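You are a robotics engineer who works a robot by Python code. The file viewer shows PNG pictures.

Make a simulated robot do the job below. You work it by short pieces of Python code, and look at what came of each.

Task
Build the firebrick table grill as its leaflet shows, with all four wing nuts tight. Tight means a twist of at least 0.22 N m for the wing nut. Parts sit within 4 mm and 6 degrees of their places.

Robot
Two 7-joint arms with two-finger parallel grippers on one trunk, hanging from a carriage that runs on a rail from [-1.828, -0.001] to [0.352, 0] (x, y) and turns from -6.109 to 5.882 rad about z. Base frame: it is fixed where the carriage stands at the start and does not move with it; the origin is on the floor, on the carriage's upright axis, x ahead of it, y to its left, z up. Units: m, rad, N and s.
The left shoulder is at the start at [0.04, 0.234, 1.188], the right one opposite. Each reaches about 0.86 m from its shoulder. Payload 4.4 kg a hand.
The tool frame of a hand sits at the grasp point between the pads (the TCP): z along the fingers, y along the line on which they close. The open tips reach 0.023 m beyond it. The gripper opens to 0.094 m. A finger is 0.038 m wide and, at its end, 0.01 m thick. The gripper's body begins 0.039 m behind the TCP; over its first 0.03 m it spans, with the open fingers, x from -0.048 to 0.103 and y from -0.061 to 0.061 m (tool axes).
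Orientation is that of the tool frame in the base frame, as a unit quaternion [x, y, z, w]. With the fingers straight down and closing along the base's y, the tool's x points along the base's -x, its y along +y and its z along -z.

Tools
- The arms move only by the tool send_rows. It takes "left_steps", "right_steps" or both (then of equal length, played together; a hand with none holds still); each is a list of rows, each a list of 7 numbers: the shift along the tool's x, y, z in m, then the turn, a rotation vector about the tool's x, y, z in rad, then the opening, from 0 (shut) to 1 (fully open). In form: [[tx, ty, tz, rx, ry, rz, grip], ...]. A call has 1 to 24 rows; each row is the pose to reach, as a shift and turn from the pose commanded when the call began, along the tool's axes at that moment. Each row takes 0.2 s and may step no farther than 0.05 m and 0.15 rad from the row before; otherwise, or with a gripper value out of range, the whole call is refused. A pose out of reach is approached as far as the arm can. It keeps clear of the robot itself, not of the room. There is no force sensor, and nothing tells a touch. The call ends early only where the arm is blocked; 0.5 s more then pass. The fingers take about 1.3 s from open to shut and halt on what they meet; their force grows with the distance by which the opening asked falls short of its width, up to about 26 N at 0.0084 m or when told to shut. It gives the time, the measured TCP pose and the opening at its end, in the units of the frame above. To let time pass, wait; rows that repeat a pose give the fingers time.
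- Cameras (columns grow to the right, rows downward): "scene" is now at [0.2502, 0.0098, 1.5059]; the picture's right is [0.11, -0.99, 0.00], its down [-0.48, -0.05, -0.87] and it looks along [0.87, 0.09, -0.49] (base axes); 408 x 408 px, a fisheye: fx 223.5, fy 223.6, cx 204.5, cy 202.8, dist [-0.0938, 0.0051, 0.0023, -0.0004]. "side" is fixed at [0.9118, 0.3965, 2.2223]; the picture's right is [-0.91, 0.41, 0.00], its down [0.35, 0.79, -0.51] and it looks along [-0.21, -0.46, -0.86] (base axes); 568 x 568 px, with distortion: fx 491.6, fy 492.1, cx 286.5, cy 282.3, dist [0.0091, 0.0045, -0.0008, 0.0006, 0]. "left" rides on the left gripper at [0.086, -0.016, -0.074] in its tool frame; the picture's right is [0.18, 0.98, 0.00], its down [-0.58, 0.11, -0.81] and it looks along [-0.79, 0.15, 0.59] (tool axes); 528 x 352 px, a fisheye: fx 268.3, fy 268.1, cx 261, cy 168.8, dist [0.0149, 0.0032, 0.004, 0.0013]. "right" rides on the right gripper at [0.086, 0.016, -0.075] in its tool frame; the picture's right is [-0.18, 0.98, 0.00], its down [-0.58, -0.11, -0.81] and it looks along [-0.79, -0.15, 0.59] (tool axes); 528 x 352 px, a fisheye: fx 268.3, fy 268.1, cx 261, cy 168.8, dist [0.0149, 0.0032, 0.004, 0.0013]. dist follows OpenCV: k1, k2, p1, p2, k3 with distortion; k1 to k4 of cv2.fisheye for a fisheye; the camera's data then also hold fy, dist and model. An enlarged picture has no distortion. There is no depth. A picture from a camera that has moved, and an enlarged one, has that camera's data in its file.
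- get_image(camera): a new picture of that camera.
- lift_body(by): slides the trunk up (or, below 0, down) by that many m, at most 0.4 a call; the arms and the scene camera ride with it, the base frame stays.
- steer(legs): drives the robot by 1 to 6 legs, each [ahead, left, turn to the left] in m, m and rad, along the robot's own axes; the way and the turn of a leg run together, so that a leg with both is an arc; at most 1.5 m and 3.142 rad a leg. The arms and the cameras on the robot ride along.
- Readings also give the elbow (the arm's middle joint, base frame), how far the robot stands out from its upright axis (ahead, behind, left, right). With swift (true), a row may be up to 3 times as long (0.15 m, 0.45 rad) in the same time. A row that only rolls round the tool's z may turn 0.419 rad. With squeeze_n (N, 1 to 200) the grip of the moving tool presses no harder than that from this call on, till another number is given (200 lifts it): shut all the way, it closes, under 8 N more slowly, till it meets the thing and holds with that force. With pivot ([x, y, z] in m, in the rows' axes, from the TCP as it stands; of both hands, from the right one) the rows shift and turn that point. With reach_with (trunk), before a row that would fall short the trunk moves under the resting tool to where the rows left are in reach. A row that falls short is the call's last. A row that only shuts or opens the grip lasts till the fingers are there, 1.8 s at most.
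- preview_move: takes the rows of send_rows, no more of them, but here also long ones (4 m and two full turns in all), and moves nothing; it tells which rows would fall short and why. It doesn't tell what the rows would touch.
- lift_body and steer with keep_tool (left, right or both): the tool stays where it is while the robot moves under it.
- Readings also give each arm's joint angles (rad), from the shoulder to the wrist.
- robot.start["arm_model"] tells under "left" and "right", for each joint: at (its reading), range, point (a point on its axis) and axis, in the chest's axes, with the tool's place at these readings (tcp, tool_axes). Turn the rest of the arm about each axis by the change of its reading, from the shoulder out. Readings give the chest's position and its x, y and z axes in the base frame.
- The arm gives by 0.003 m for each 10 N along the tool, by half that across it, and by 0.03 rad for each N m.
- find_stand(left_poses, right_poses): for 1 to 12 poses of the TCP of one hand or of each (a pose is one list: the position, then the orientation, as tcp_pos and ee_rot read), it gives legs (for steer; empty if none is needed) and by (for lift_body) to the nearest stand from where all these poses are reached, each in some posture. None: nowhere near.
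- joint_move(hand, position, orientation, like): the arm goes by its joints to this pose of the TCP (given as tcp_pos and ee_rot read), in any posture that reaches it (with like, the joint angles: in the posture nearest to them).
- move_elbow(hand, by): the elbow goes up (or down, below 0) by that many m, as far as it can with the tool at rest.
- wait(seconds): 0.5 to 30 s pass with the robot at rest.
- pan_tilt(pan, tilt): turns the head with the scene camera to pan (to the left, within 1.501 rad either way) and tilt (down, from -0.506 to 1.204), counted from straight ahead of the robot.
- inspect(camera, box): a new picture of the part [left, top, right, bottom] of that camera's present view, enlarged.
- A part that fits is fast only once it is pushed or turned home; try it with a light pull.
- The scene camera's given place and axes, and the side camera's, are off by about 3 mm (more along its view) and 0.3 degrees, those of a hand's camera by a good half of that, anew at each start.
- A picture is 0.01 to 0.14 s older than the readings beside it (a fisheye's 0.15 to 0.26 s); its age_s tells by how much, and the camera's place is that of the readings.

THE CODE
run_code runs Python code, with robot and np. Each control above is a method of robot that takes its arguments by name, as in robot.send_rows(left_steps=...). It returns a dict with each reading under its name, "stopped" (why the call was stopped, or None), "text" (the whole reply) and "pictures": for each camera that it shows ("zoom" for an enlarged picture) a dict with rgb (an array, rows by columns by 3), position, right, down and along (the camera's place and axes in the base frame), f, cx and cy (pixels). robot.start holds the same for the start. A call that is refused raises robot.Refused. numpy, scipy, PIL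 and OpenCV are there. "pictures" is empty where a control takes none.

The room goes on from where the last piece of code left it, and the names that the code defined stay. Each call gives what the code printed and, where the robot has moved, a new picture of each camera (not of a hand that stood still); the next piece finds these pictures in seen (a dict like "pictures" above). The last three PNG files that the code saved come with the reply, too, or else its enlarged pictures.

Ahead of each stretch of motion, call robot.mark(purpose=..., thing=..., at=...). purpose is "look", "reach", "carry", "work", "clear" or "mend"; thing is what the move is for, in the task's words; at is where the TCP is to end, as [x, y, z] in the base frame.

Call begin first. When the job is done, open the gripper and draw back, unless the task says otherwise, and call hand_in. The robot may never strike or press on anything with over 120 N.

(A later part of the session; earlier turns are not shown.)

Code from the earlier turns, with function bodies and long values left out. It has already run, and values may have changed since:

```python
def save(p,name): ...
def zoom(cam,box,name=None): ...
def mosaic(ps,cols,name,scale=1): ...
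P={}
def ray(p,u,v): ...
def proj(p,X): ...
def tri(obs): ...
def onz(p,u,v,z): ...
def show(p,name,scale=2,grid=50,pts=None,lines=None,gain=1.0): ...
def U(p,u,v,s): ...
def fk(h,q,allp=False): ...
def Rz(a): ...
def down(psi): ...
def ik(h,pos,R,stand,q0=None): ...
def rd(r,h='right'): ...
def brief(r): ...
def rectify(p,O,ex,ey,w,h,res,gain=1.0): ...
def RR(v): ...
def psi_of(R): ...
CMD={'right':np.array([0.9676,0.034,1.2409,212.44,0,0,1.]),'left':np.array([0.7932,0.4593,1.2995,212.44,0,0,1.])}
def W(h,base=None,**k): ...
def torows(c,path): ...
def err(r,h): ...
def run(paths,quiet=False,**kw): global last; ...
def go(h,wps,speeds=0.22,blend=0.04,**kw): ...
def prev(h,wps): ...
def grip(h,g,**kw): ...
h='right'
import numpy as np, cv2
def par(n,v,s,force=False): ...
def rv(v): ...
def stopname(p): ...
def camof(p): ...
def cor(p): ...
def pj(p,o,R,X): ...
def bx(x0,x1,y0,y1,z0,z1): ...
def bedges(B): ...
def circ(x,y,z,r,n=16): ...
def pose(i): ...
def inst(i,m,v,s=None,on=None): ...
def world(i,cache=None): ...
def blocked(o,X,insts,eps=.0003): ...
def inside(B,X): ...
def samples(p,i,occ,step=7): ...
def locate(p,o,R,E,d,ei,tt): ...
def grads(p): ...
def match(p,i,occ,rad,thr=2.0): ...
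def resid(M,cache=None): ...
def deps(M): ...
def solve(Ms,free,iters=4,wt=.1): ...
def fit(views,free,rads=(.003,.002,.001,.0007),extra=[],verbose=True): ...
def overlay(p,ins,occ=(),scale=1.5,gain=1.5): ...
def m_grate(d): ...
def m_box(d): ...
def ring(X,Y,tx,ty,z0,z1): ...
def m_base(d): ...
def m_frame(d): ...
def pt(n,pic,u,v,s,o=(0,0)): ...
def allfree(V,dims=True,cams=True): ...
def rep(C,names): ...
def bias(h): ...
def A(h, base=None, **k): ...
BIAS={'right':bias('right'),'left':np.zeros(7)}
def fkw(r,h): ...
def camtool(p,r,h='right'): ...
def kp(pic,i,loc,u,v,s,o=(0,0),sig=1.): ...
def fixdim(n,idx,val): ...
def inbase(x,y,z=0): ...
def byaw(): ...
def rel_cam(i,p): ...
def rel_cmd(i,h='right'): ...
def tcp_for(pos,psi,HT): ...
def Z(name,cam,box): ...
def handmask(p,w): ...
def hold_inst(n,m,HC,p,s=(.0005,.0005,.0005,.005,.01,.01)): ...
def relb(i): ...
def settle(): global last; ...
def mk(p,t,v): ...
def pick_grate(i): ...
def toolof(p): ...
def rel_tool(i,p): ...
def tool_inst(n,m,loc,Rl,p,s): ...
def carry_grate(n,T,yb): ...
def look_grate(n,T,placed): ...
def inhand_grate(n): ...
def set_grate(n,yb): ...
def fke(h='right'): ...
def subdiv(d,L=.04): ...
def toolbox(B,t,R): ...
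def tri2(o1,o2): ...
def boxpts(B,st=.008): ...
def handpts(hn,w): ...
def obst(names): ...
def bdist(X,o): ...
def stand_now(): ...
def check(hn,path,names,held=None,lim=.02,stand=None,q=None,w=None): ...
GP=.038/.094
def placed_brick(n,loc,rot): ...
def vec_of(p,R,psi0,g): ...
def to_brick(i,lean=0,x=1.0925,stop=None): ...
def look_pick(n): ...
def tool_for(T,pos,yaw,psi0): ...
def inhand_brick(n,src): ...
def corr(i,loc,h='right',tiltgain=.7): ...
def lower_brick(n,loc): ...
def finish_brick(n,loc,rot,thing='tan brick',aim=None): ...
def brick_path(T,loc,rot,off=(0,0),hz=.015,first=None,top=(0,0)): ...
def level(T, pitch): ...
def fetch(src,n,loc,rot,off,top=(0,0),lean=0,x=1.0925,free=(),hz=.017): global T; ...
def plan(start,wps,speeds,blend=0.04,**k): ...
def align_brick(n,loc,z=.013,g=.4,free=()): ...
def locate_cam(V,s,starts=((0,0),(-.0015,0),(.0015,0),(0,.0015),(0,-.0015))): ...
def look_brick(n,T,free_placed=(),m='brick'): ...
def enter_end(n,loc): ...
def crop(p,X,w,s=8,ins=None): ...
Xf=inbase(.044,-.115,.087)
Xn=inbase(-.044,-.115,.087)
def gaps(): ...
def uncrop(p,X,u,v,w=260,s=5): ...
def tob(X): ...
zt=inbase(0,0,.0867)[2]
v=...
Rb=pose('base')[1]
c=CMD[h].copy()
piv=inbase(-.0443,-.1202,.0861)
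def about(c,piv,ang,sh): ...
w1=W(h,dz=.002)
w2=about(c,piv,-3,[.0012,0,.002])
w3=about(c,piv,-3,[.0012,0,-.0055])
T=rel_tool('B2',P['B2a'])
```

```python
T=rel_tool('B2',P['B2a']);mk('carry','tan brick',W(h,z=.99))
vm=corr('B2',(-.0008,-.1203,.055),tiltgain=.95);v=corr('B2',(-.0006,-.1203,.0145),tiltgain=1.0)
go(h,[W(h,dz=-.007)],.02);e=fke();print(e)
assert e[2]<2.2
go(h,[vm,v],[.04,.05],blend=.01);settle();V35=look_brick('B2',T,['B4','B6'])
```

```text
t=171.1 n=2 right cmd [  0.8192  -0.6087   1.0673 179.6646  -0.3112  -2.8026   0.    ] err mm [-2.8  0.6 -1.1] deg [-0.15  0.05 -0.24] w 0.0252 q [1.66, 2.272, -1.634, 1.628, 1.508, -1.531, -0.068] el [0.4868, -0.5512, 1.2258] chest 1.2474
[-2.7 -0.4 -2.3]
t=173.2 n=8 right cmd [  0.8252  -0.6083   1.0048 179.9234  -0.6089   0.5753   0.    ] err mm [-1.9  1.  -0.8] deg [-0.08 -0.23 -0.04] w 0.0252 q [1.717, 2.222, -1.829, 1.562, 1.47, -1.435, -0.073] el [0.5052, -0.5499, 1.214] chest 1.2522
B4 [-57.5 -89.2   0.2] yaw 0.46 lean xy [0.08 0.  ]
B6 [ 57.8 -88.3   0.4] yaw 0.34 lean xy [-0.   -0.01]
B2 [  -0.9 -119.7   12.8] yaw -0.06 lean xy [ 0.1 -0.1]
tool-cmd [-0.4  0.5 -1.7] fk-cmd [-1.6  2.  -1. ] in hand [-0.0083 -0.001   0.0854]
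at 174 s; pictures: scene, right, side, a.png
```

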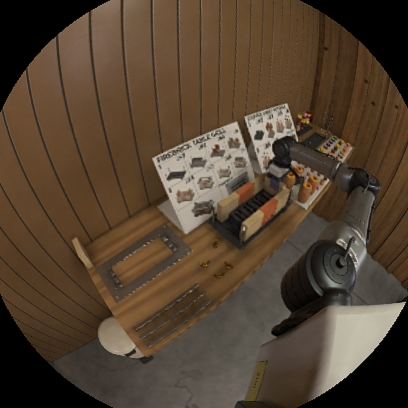

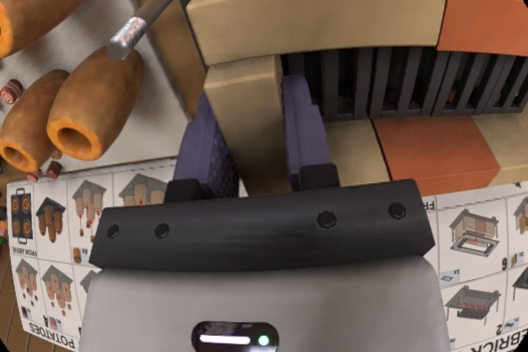

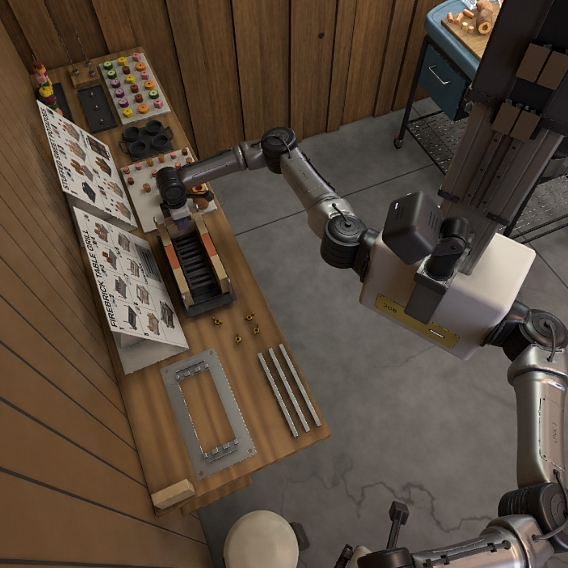

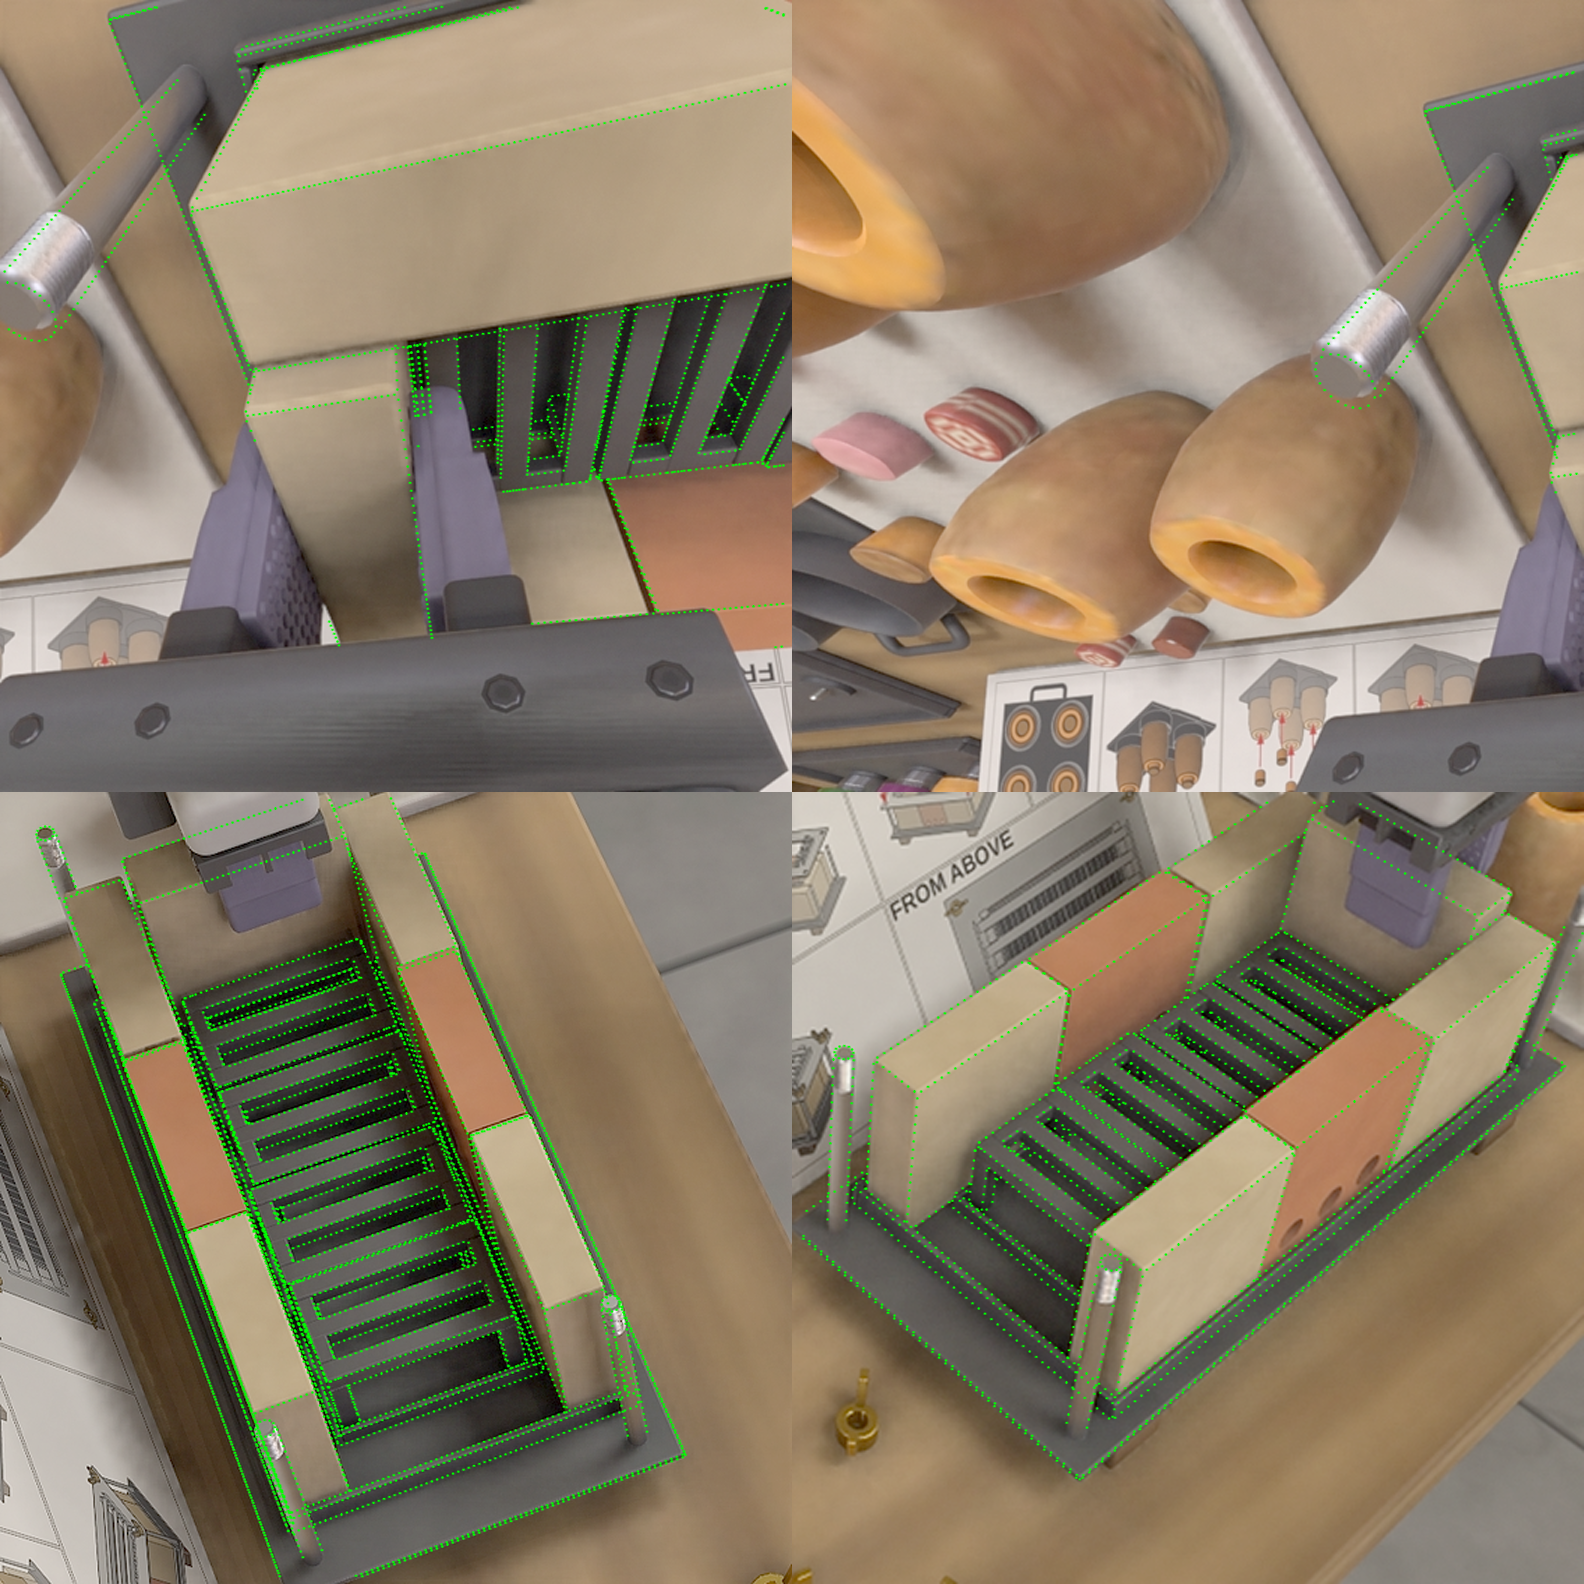

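```python
T=rel_tool('B2',P['B2a'])
go(h,[W(h,dz=-.004),W(h,dz=-.0045,dy=-.0009,dx=.0004),W(h,dz=-.0095,dy=-.0009,dx=.0004)],[.015,.008,.02],blend=0);settle();e=fke();print(e)
if e[2]<1.5: go(h,[W(h,dz=-.0045)],.02);settle()
V36=look_brick('B2',T,['B4','B6'])
```

```text
t=174.7 n=4 right cmd [  0.8256  -0.6092   0.9953 179.9234  -0.6089   0.5753   0.    ] err mm [-2.   1.1 -0.7] deg [-0.08 -0.23 -0.04] w 0.0252 q [1.723, 2.218, -1.855, 1.553, 1.468, -1.414, -0.077] el [0.508, -0.5511, 1.2112] chest 1.2522
[-2.8  1.4 -0.5]
t=175.9 n=2 right cmd [  0.8256  -0.6092   0.9908 179.9234  -0.6089   0.5753   0.    ] err mm [-0.2 -0.5  0.2] deg [ 0.15  0.11 -0.15] w 0.0252 q [1.728, 2.213, -1.868, 1.538, 1.475, -1.41, -0.082] el [0.5097, -0.5486, 1.2128] chest 1.2523
B4 [-57.4 -89.3   0.2] yaw 0.45 lean xy [0.18 0.  ]
B6 [ 57.9 -88.3   0.3] yaw 0.51 lean xy [ 0.   -0.01]
B2 [  -1.1 -122.2    0.2] yaw -0.38 lean xy [0.83 0.05]
tool-cmd [-0.3 -1.   0.3] fk-cmd [-1.1  0.7  0.7] in hand [-0.0079 -0.0016  0.0861]
at 176 s; pictures: scene, right, side, a.png
```

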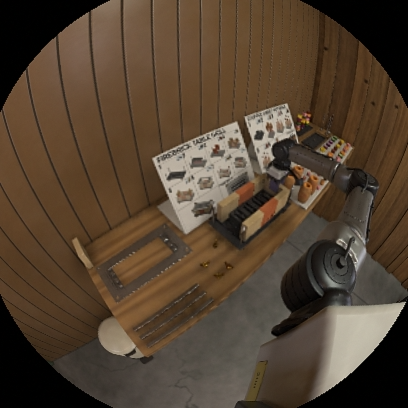

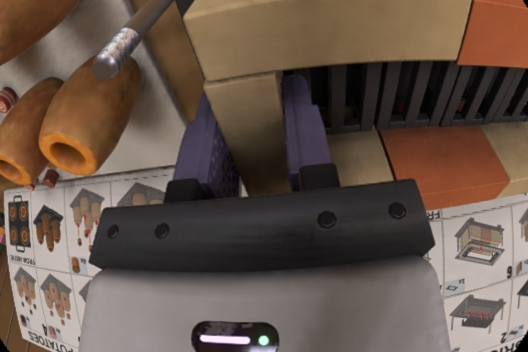

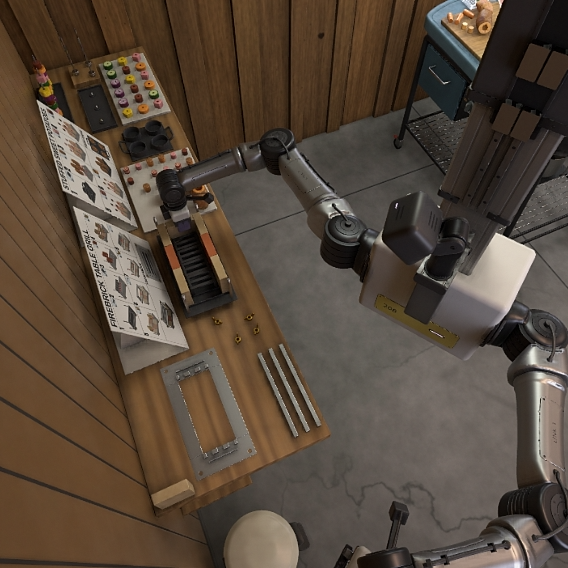

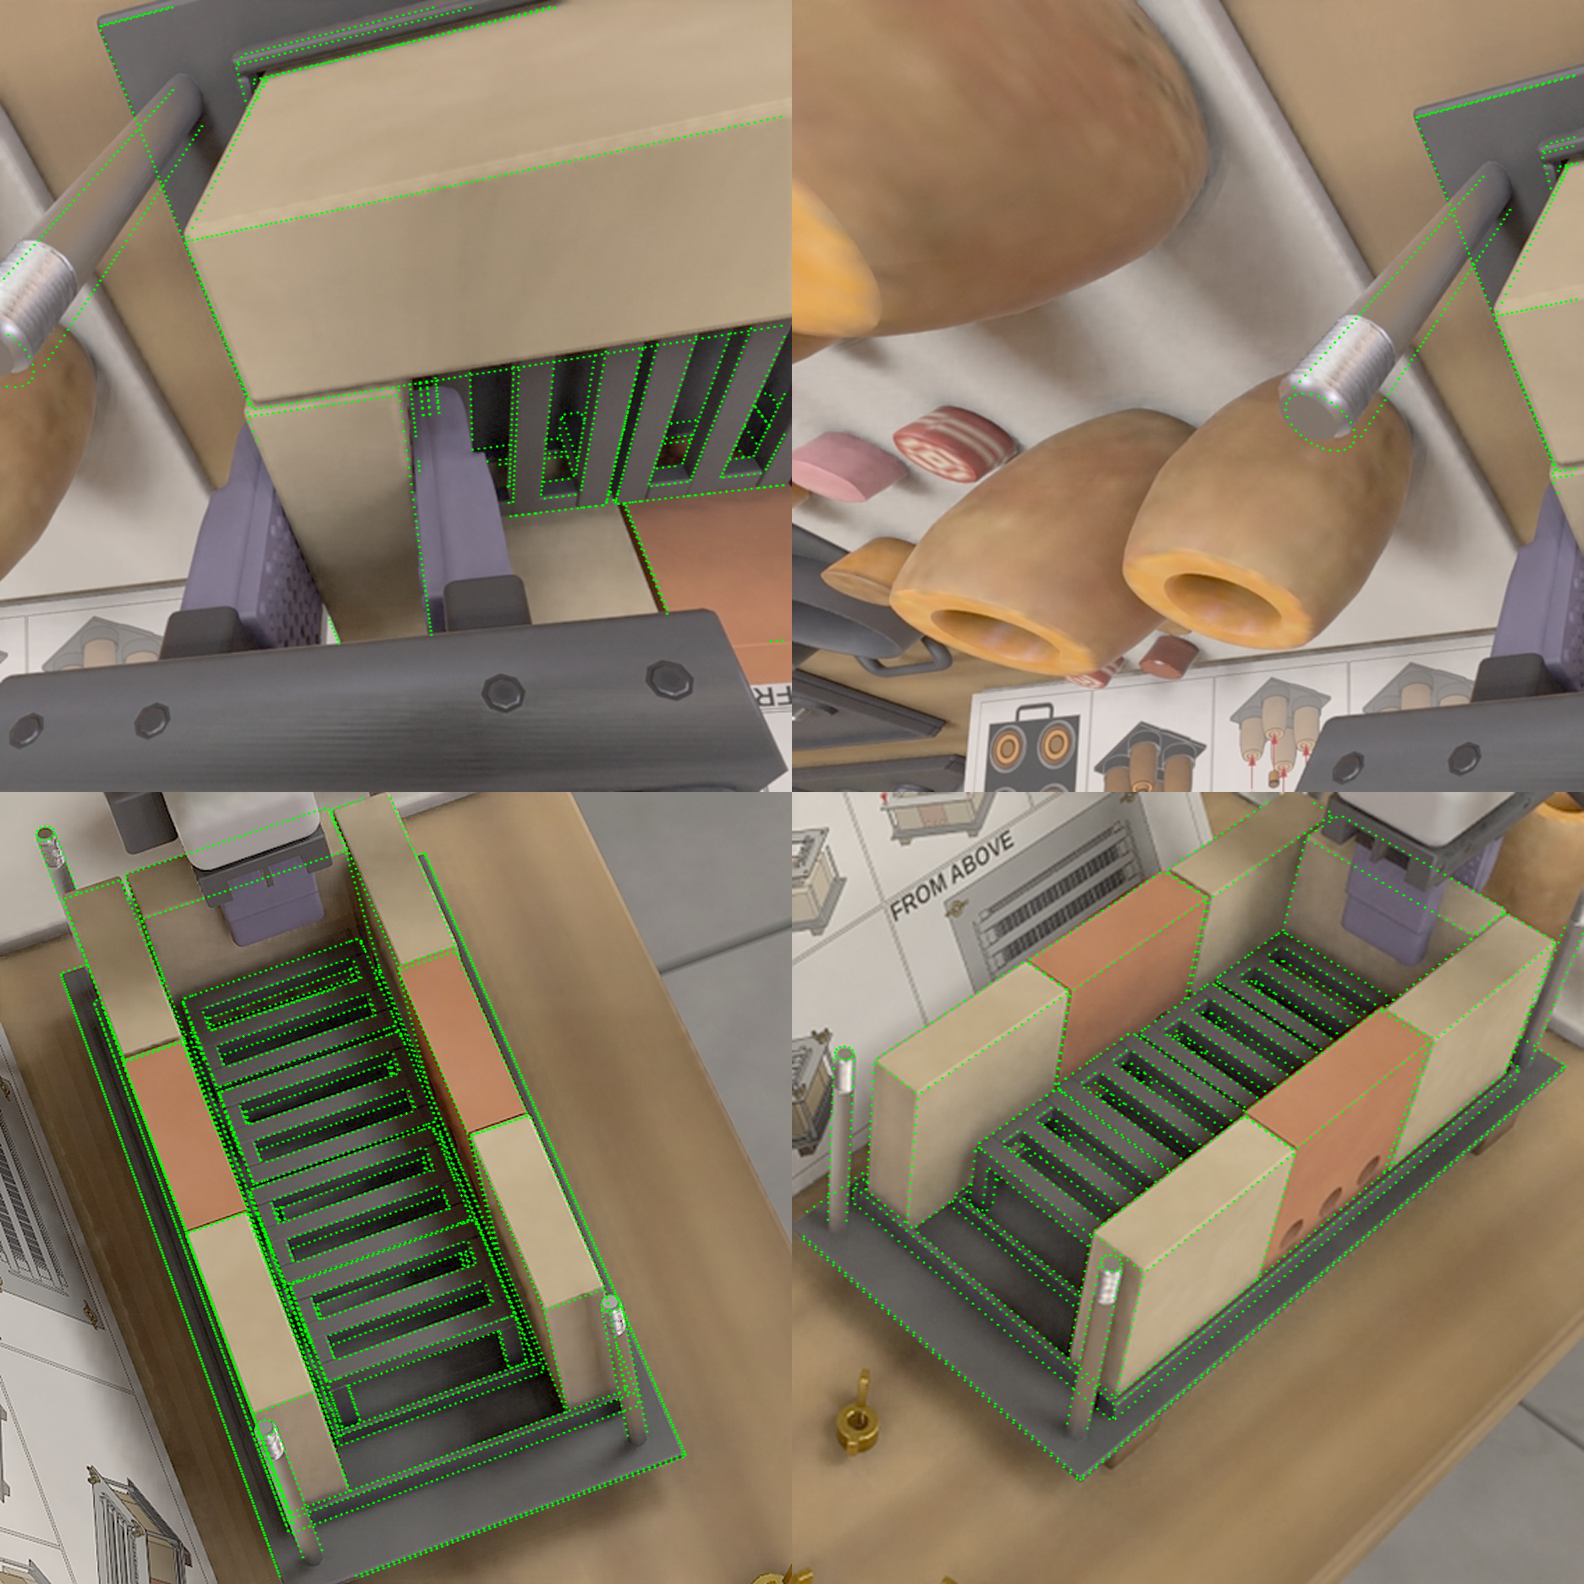

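```python
mk('clear','tan brick',W(h,z=1.07));grip(h,GP,quiet=True);placed_brick('B2',(-.0005,-.1212),0)
LEAN=0
def tool_for(T,pos,yaw,psi0):
    Rt=Rz(yaw)@rv([0,np.radians(LEAN),0])@T[1].T;return vec_of(np.array(pos)-Rt@T[0],Rt,psi0,0)-BIAS[h]
LEAN=-3.5
V37=fetch('b1','B1',(.0012,.1202),0,(0,0),free=['B3','B8','B2'],hz=.0965)
LEAN=0
```

```text
ikerr 0.000 q [ 1.42  0.43 -1.69  0.75  1.61 -1.35  0.89] n 24 ['fing-b1 6@23', 'fing-B2 5@0']
t=182.7 n=24 right cmd [  1.0925   0.1301   0.965  180.3      0.16     0.       0.4043] err mm [-1.7  0.8 -3.1] deg [-0.05  0.11  0.04] w 0.0377 q [1.414, 0.435, -1.663, 0.763, 1.588, -1.358, 0.895] el [0.8711, -0.0963, 1.195] chest 1.2501
B1h:B1 180/192 0.4;
in hand [-0.0055 -0.0011  0.0826] [-0.1095  0.7374  0.2186]
ikerr 0.000 q [ 1.74  2.12 -1.67  2.24  1.48 -1.6   0.7 ] n 19 ['held-table 11@0', 'held-B3 8@18']
t=187.7 n=19 right cmd [  0.8265  -0.3681   1.0833 179.3932   0.0983  -3.8995   0.    ] err mm [-1.4  0.  -1.8] deg [-0.01  0.23  0.15] w 0.0249 q [1.787, 2.129, -1.698, 2.243, 1.477, -1.634, 0.684] el [0.5428, -0.5465, 1.2057] chest 1.2481
B3 [-57.6  88.3   0.5] yaw 0.24 lean xy [ 0.04 -0.04]
B8 [58.6 87.8  0.4] yaw 0.30 lean xy [-0.02 -0.01]
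B2 [  -0.  -121.7    0.3] yaw 0.52 lean xy [0.01 0.01]
B1 [ -1.1 122.   95.1] yaw 0.18 lean xy [-2.72 -0.82]
tool-cmd [-1.4  1.  -1.1] fk-cmd [-2.4  1.5 -1.7] in hand [-0.0054 -0.0011  0.0829]
at 188 s; pictures: scene, right, side, a.png
```

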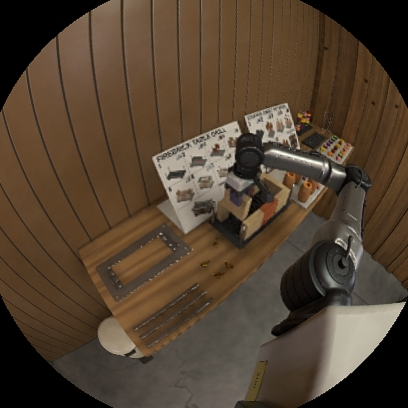

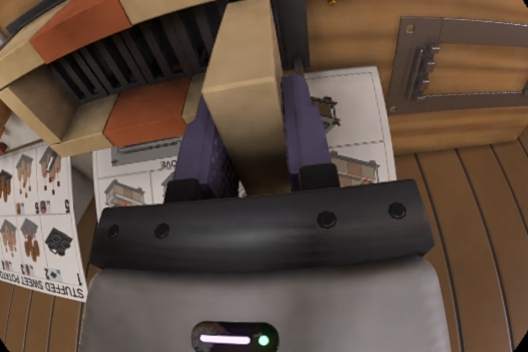

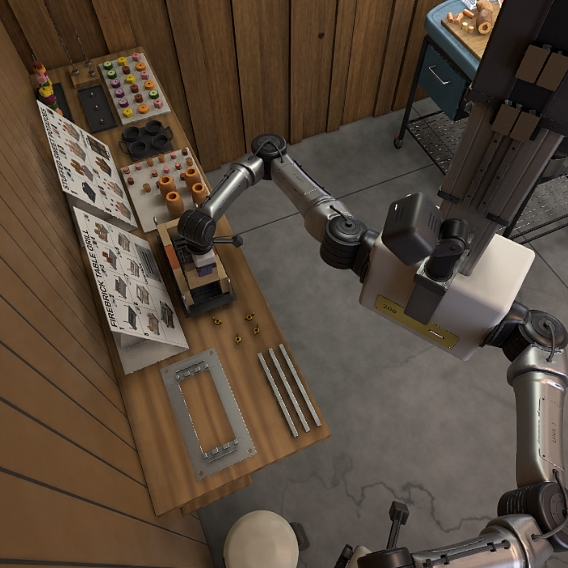

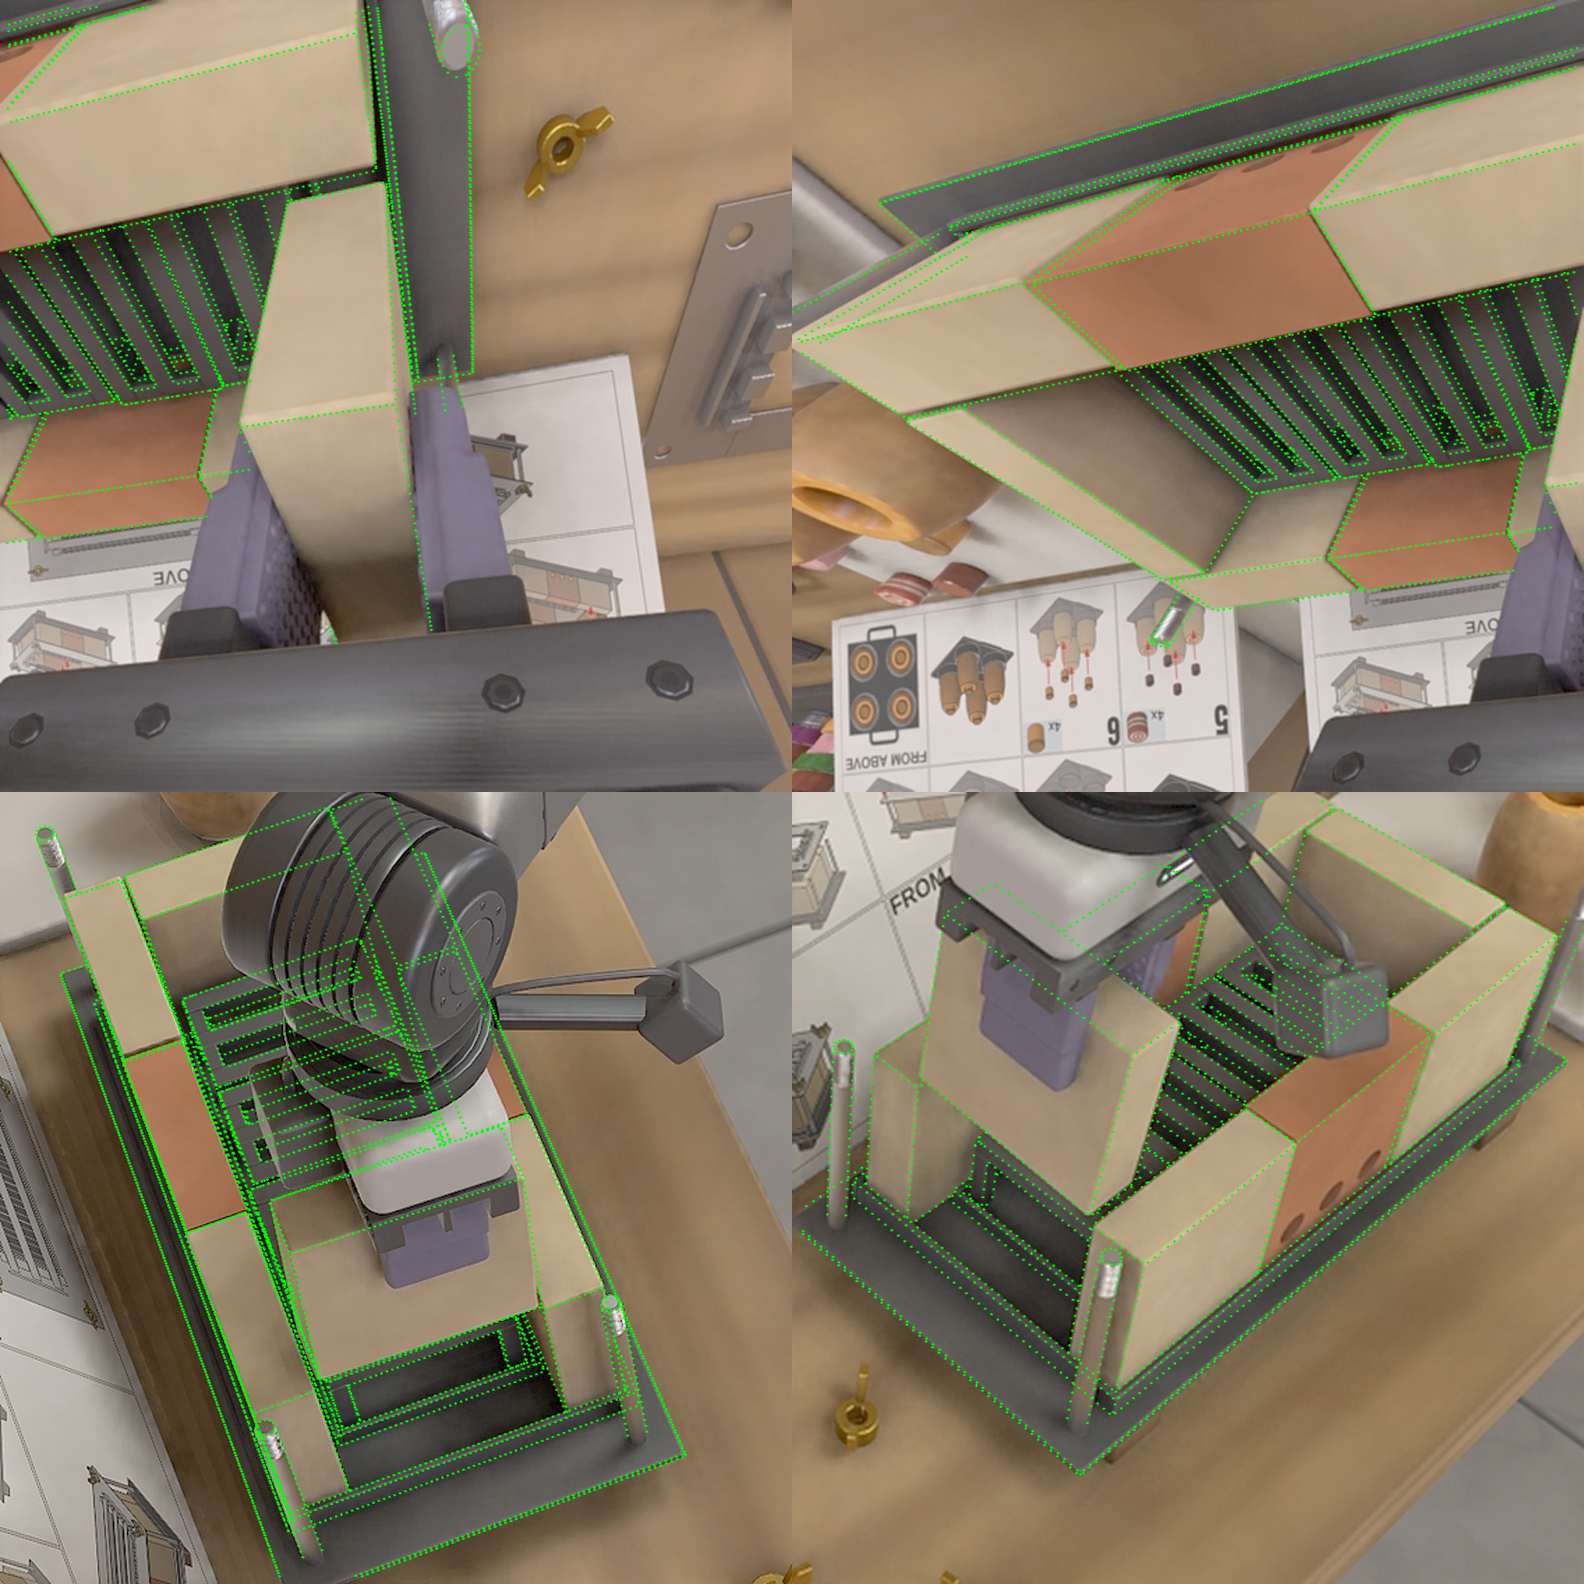

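```python
T=rel_tool('B1',P['B1a']);v=corr('B1',(.0006,.1200,.0858),tiltgain=0)
go(h,[W(h,v,dz=.0055),v],[.012,.018],blend=.0005);settle();V38=look_brick('B1',T)
def gaps(sg=1):
    Xf=inbase(.044,sg*.128,.087);Xn=inbase(-.044,sg*.128,.087)
    Z('z1','side',[172,255,232,315]);Z('z2','right',[200,0,300,60]);Z('z3','scene',[208,195,253,240])
    mosaic([crop(P['z1'],Xf,260,5),crop(P['z1'],Xn,260,5),crop(P['z2'],inbase(-.044,sg*.12,.087),260,1.6),crop(P['z3'],Xf,260,5),crop(P['z3'],Xn,260,5)],3,'b.png')
gaps()
```

```text
t=189.4 n=4 right cmd [  0.8281  -0.3702   1.074  179.189    0.0844  -3.8998   0.    ] err mm [-2.1  1.3 -0.2] deg [-0.23 -0.23  0.11] w 0.0249 q [1.78, 2.129, -1.721, 2.236, 1.456, -1.609, 0.688] el [0.5428, -0.5465, 1.2057] chest 1.2481
B1 [  1.5 119.5  86.6] yaw -0.44 lean xy [-2.99 -0.45]
tool-cmd [-0.9  1.1 -0.2] fk-cmd [-2.   0.7 -1.1] in hand [-0.0055 -0.0012  0.0829]
at 190 s; pictures: scene, right, side, a.png, b.png
```

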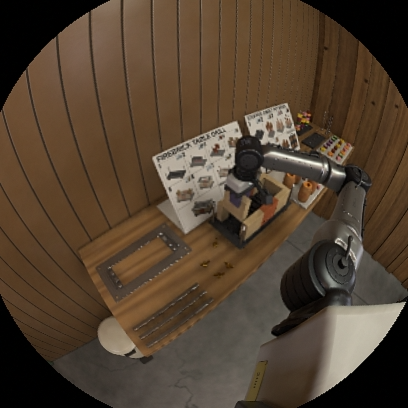

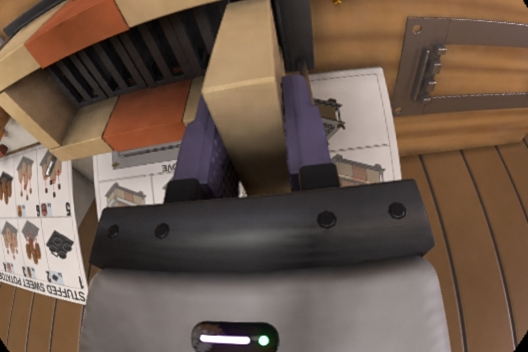

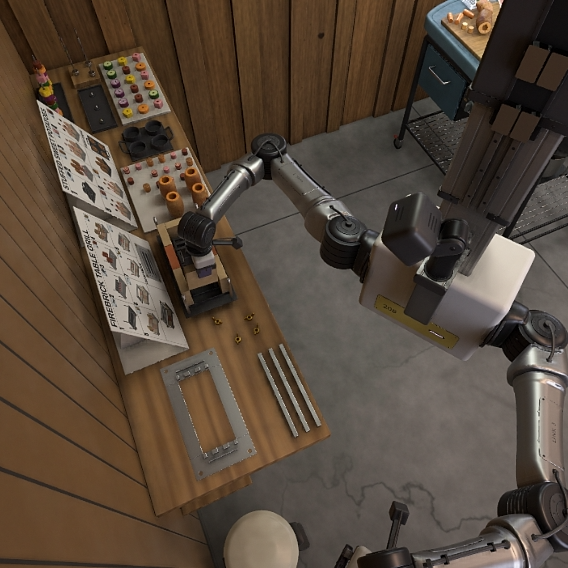

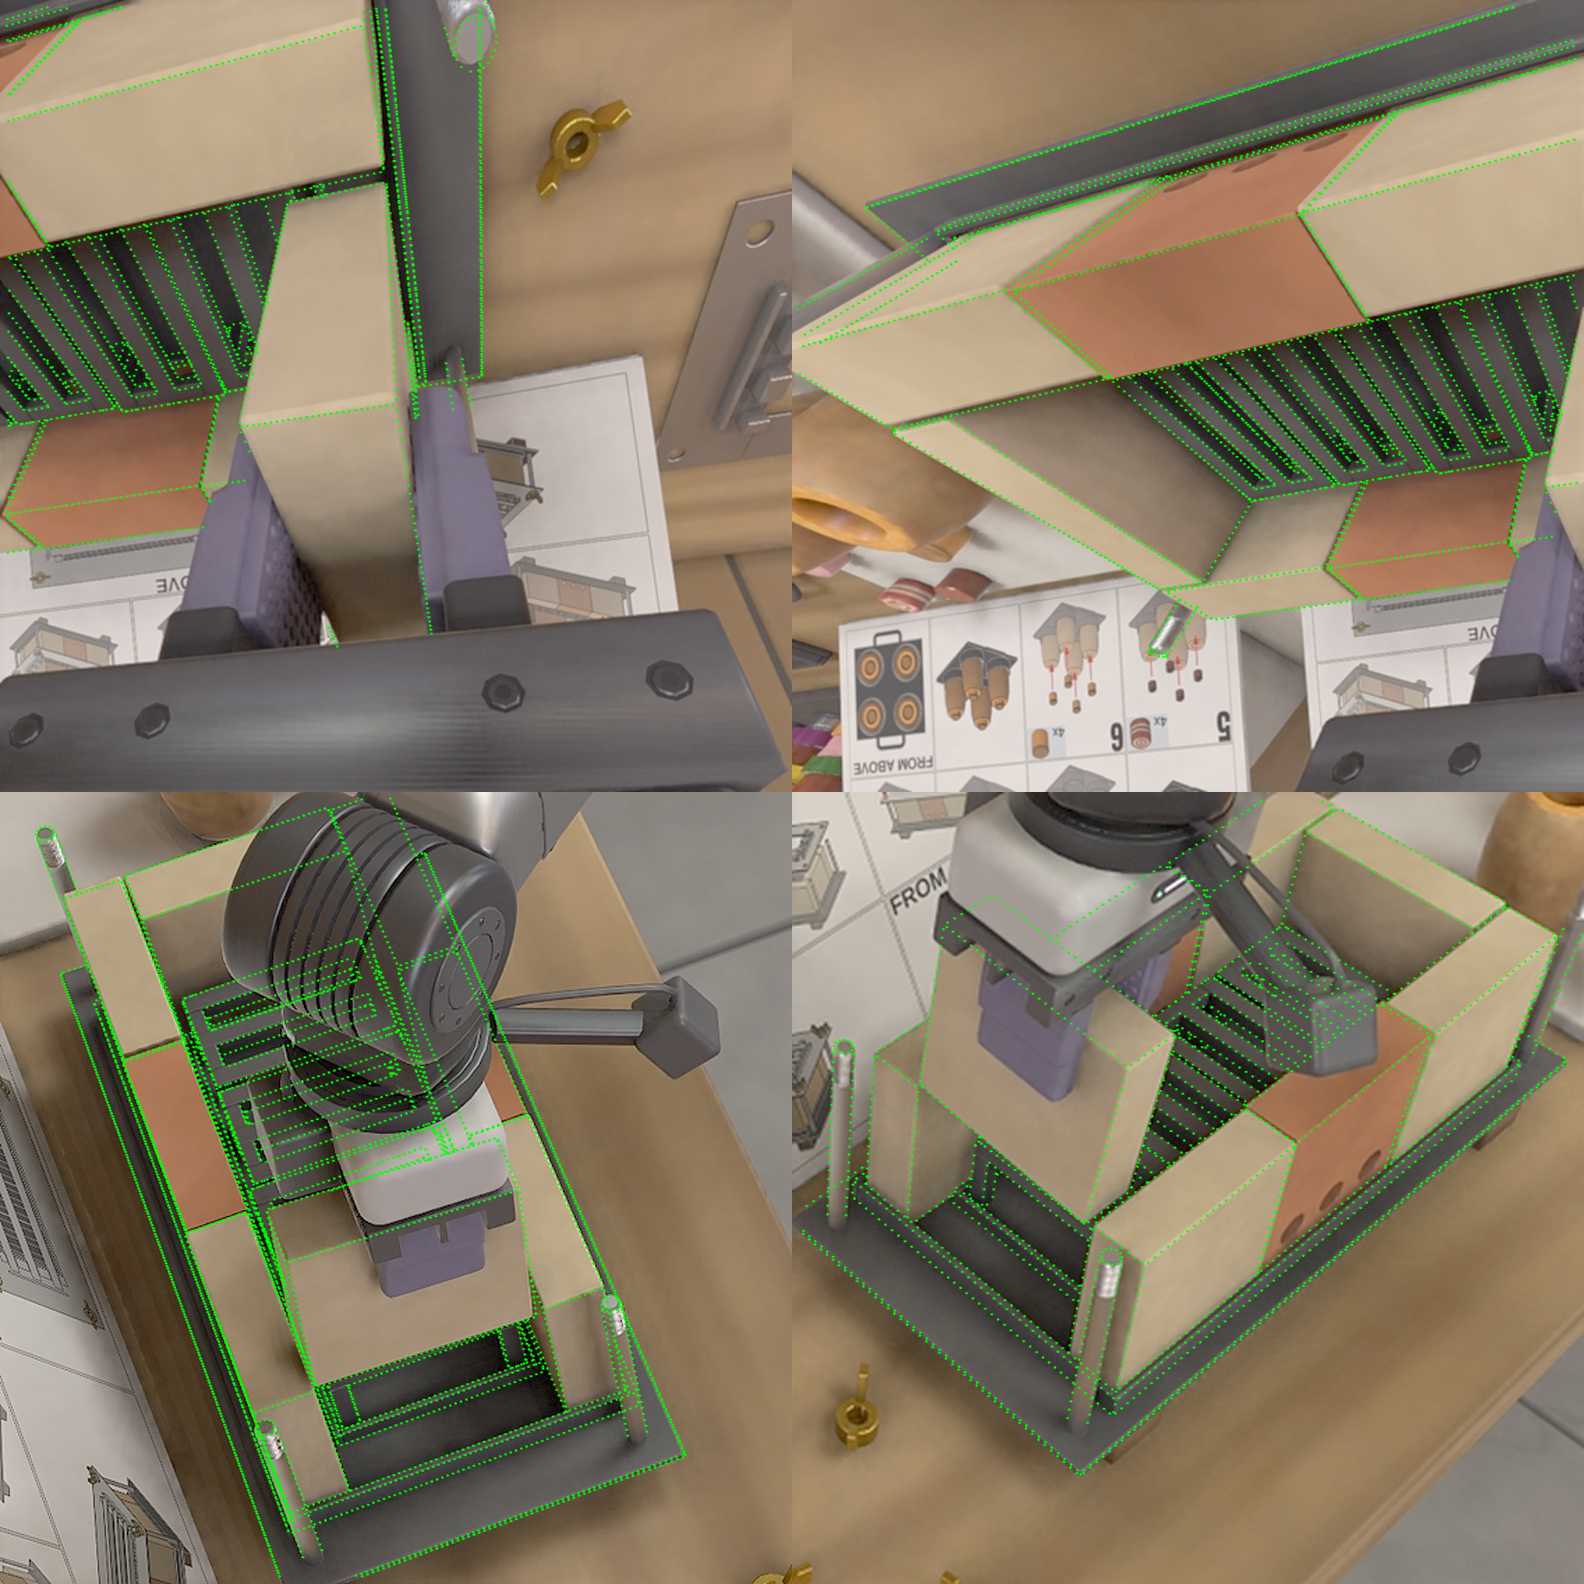

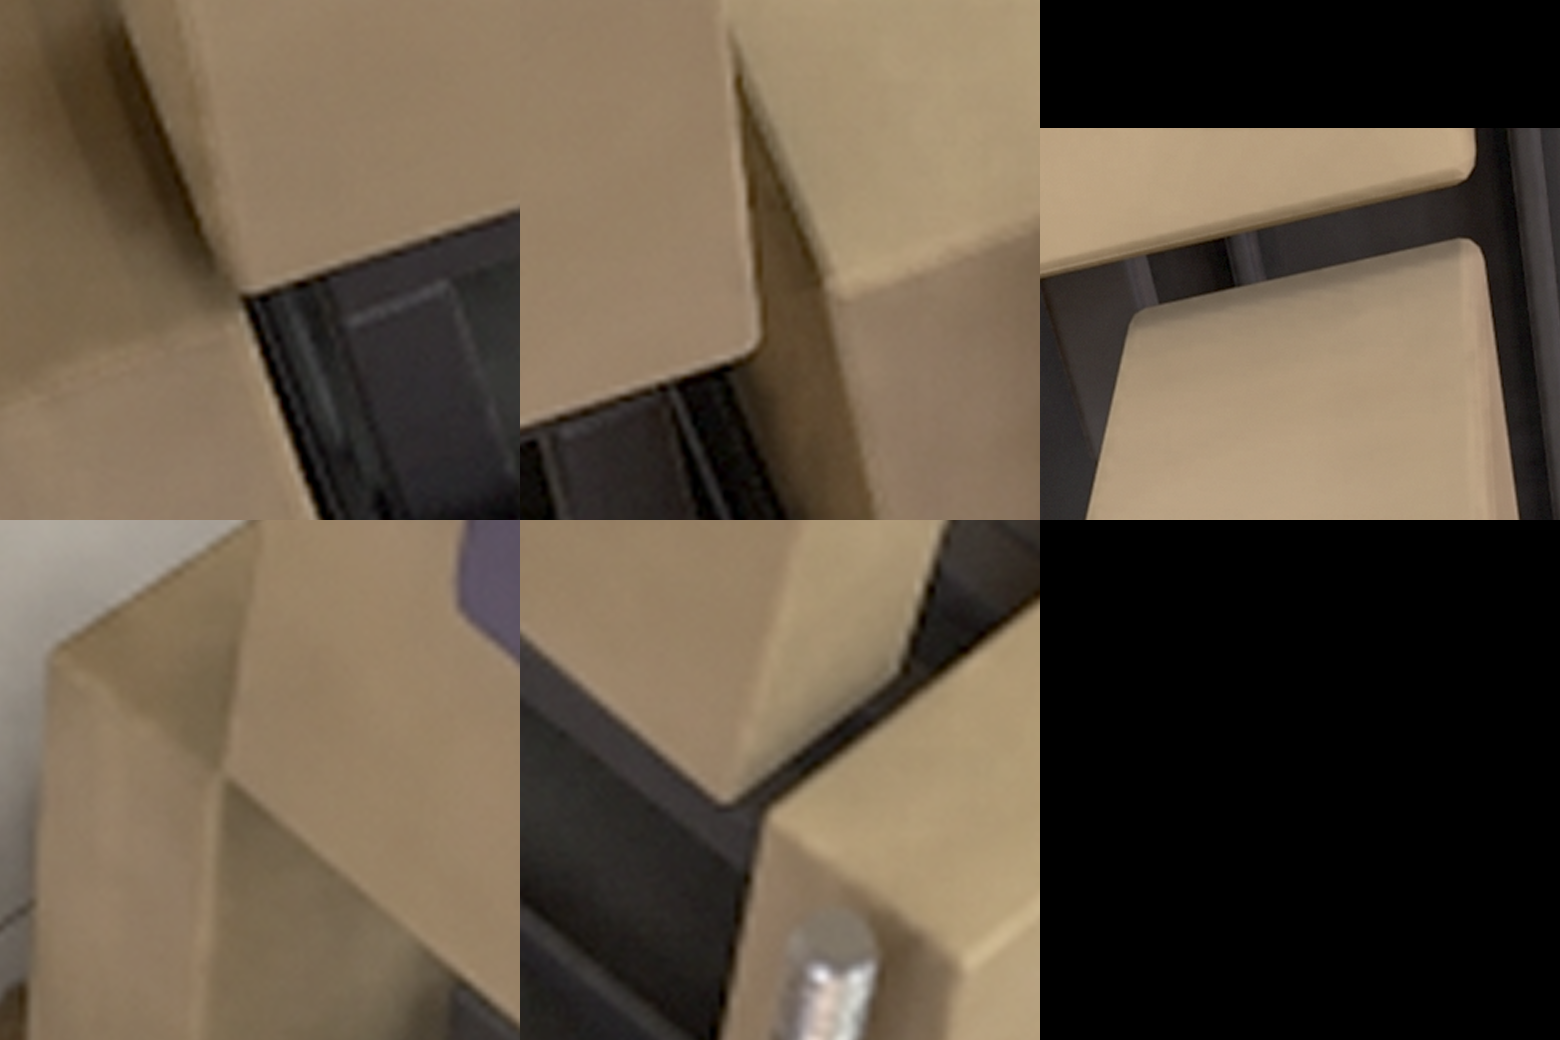

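```python
T=rel_tool('B1',P['B1a'])
vm=corr('B1',(0,.1198,.055),tiltgain=.95);v=corr('B1',(.0002,.1198,.0145),tiltgain=1.0)
go(h,[W(h,dx=-.0026),W(h,dx=-.0026,dz=-.008)],[.008,.02],blend=0);e=fke();print(e)
assert e[2]<2.2
go(h,[vm,v],[.04,.05],blend=.01);settle();V39=look_brick('B1',T,['B3','B8'])
```

```text
t=190.9 n=4 right cmd [  0.8255  -0.3702   1.066  179.189    0.0844  -3.8998   0.    ] err mm [-1.7 -0.7 -2.1] deg [-0.23 -0.23  0.11] w 0.0249 q [1.772, 2.138, -1.744, 2.239, 1.438, -1.581, 0.686] el [0.5404, -0.5473, 1.2084] chest 1.2481
[-1.3  0.1 -1.7]
t=192.9 n=8 right cmd [  0.8312  -0.3693   1.0023 179.6304  -0.3128  -0.9004   0.    ] err mm [-0.6 -1.9 -1.4] deg [0.08 0.1  0.03] w 0.0249 q [1.772, 2.091, -1.957, 2.166, 1.356, -1.447, 0.681] el [0.555, -0.5476, 1.2087] chest 1.2508
B3 [-57.5  88.7   0.3] yaw 0.40 lean xy [ 0.11 -0.06]
B8 [58.6 88.   0.4] yaw 0.06 lean xy [ 0.   -0.02]
B1 [  0.6 119.3  13.9] yaw -0.22 lean xy [-0.09 -0.35]
tool-cmd [-0.4  0.1 -1.3] fk-cmd [-0.  -0.5 -1.8] in hand [-0.0057 -0.0011  0.0824]
at 193 s; pictures: scene, right, side, a.png
```

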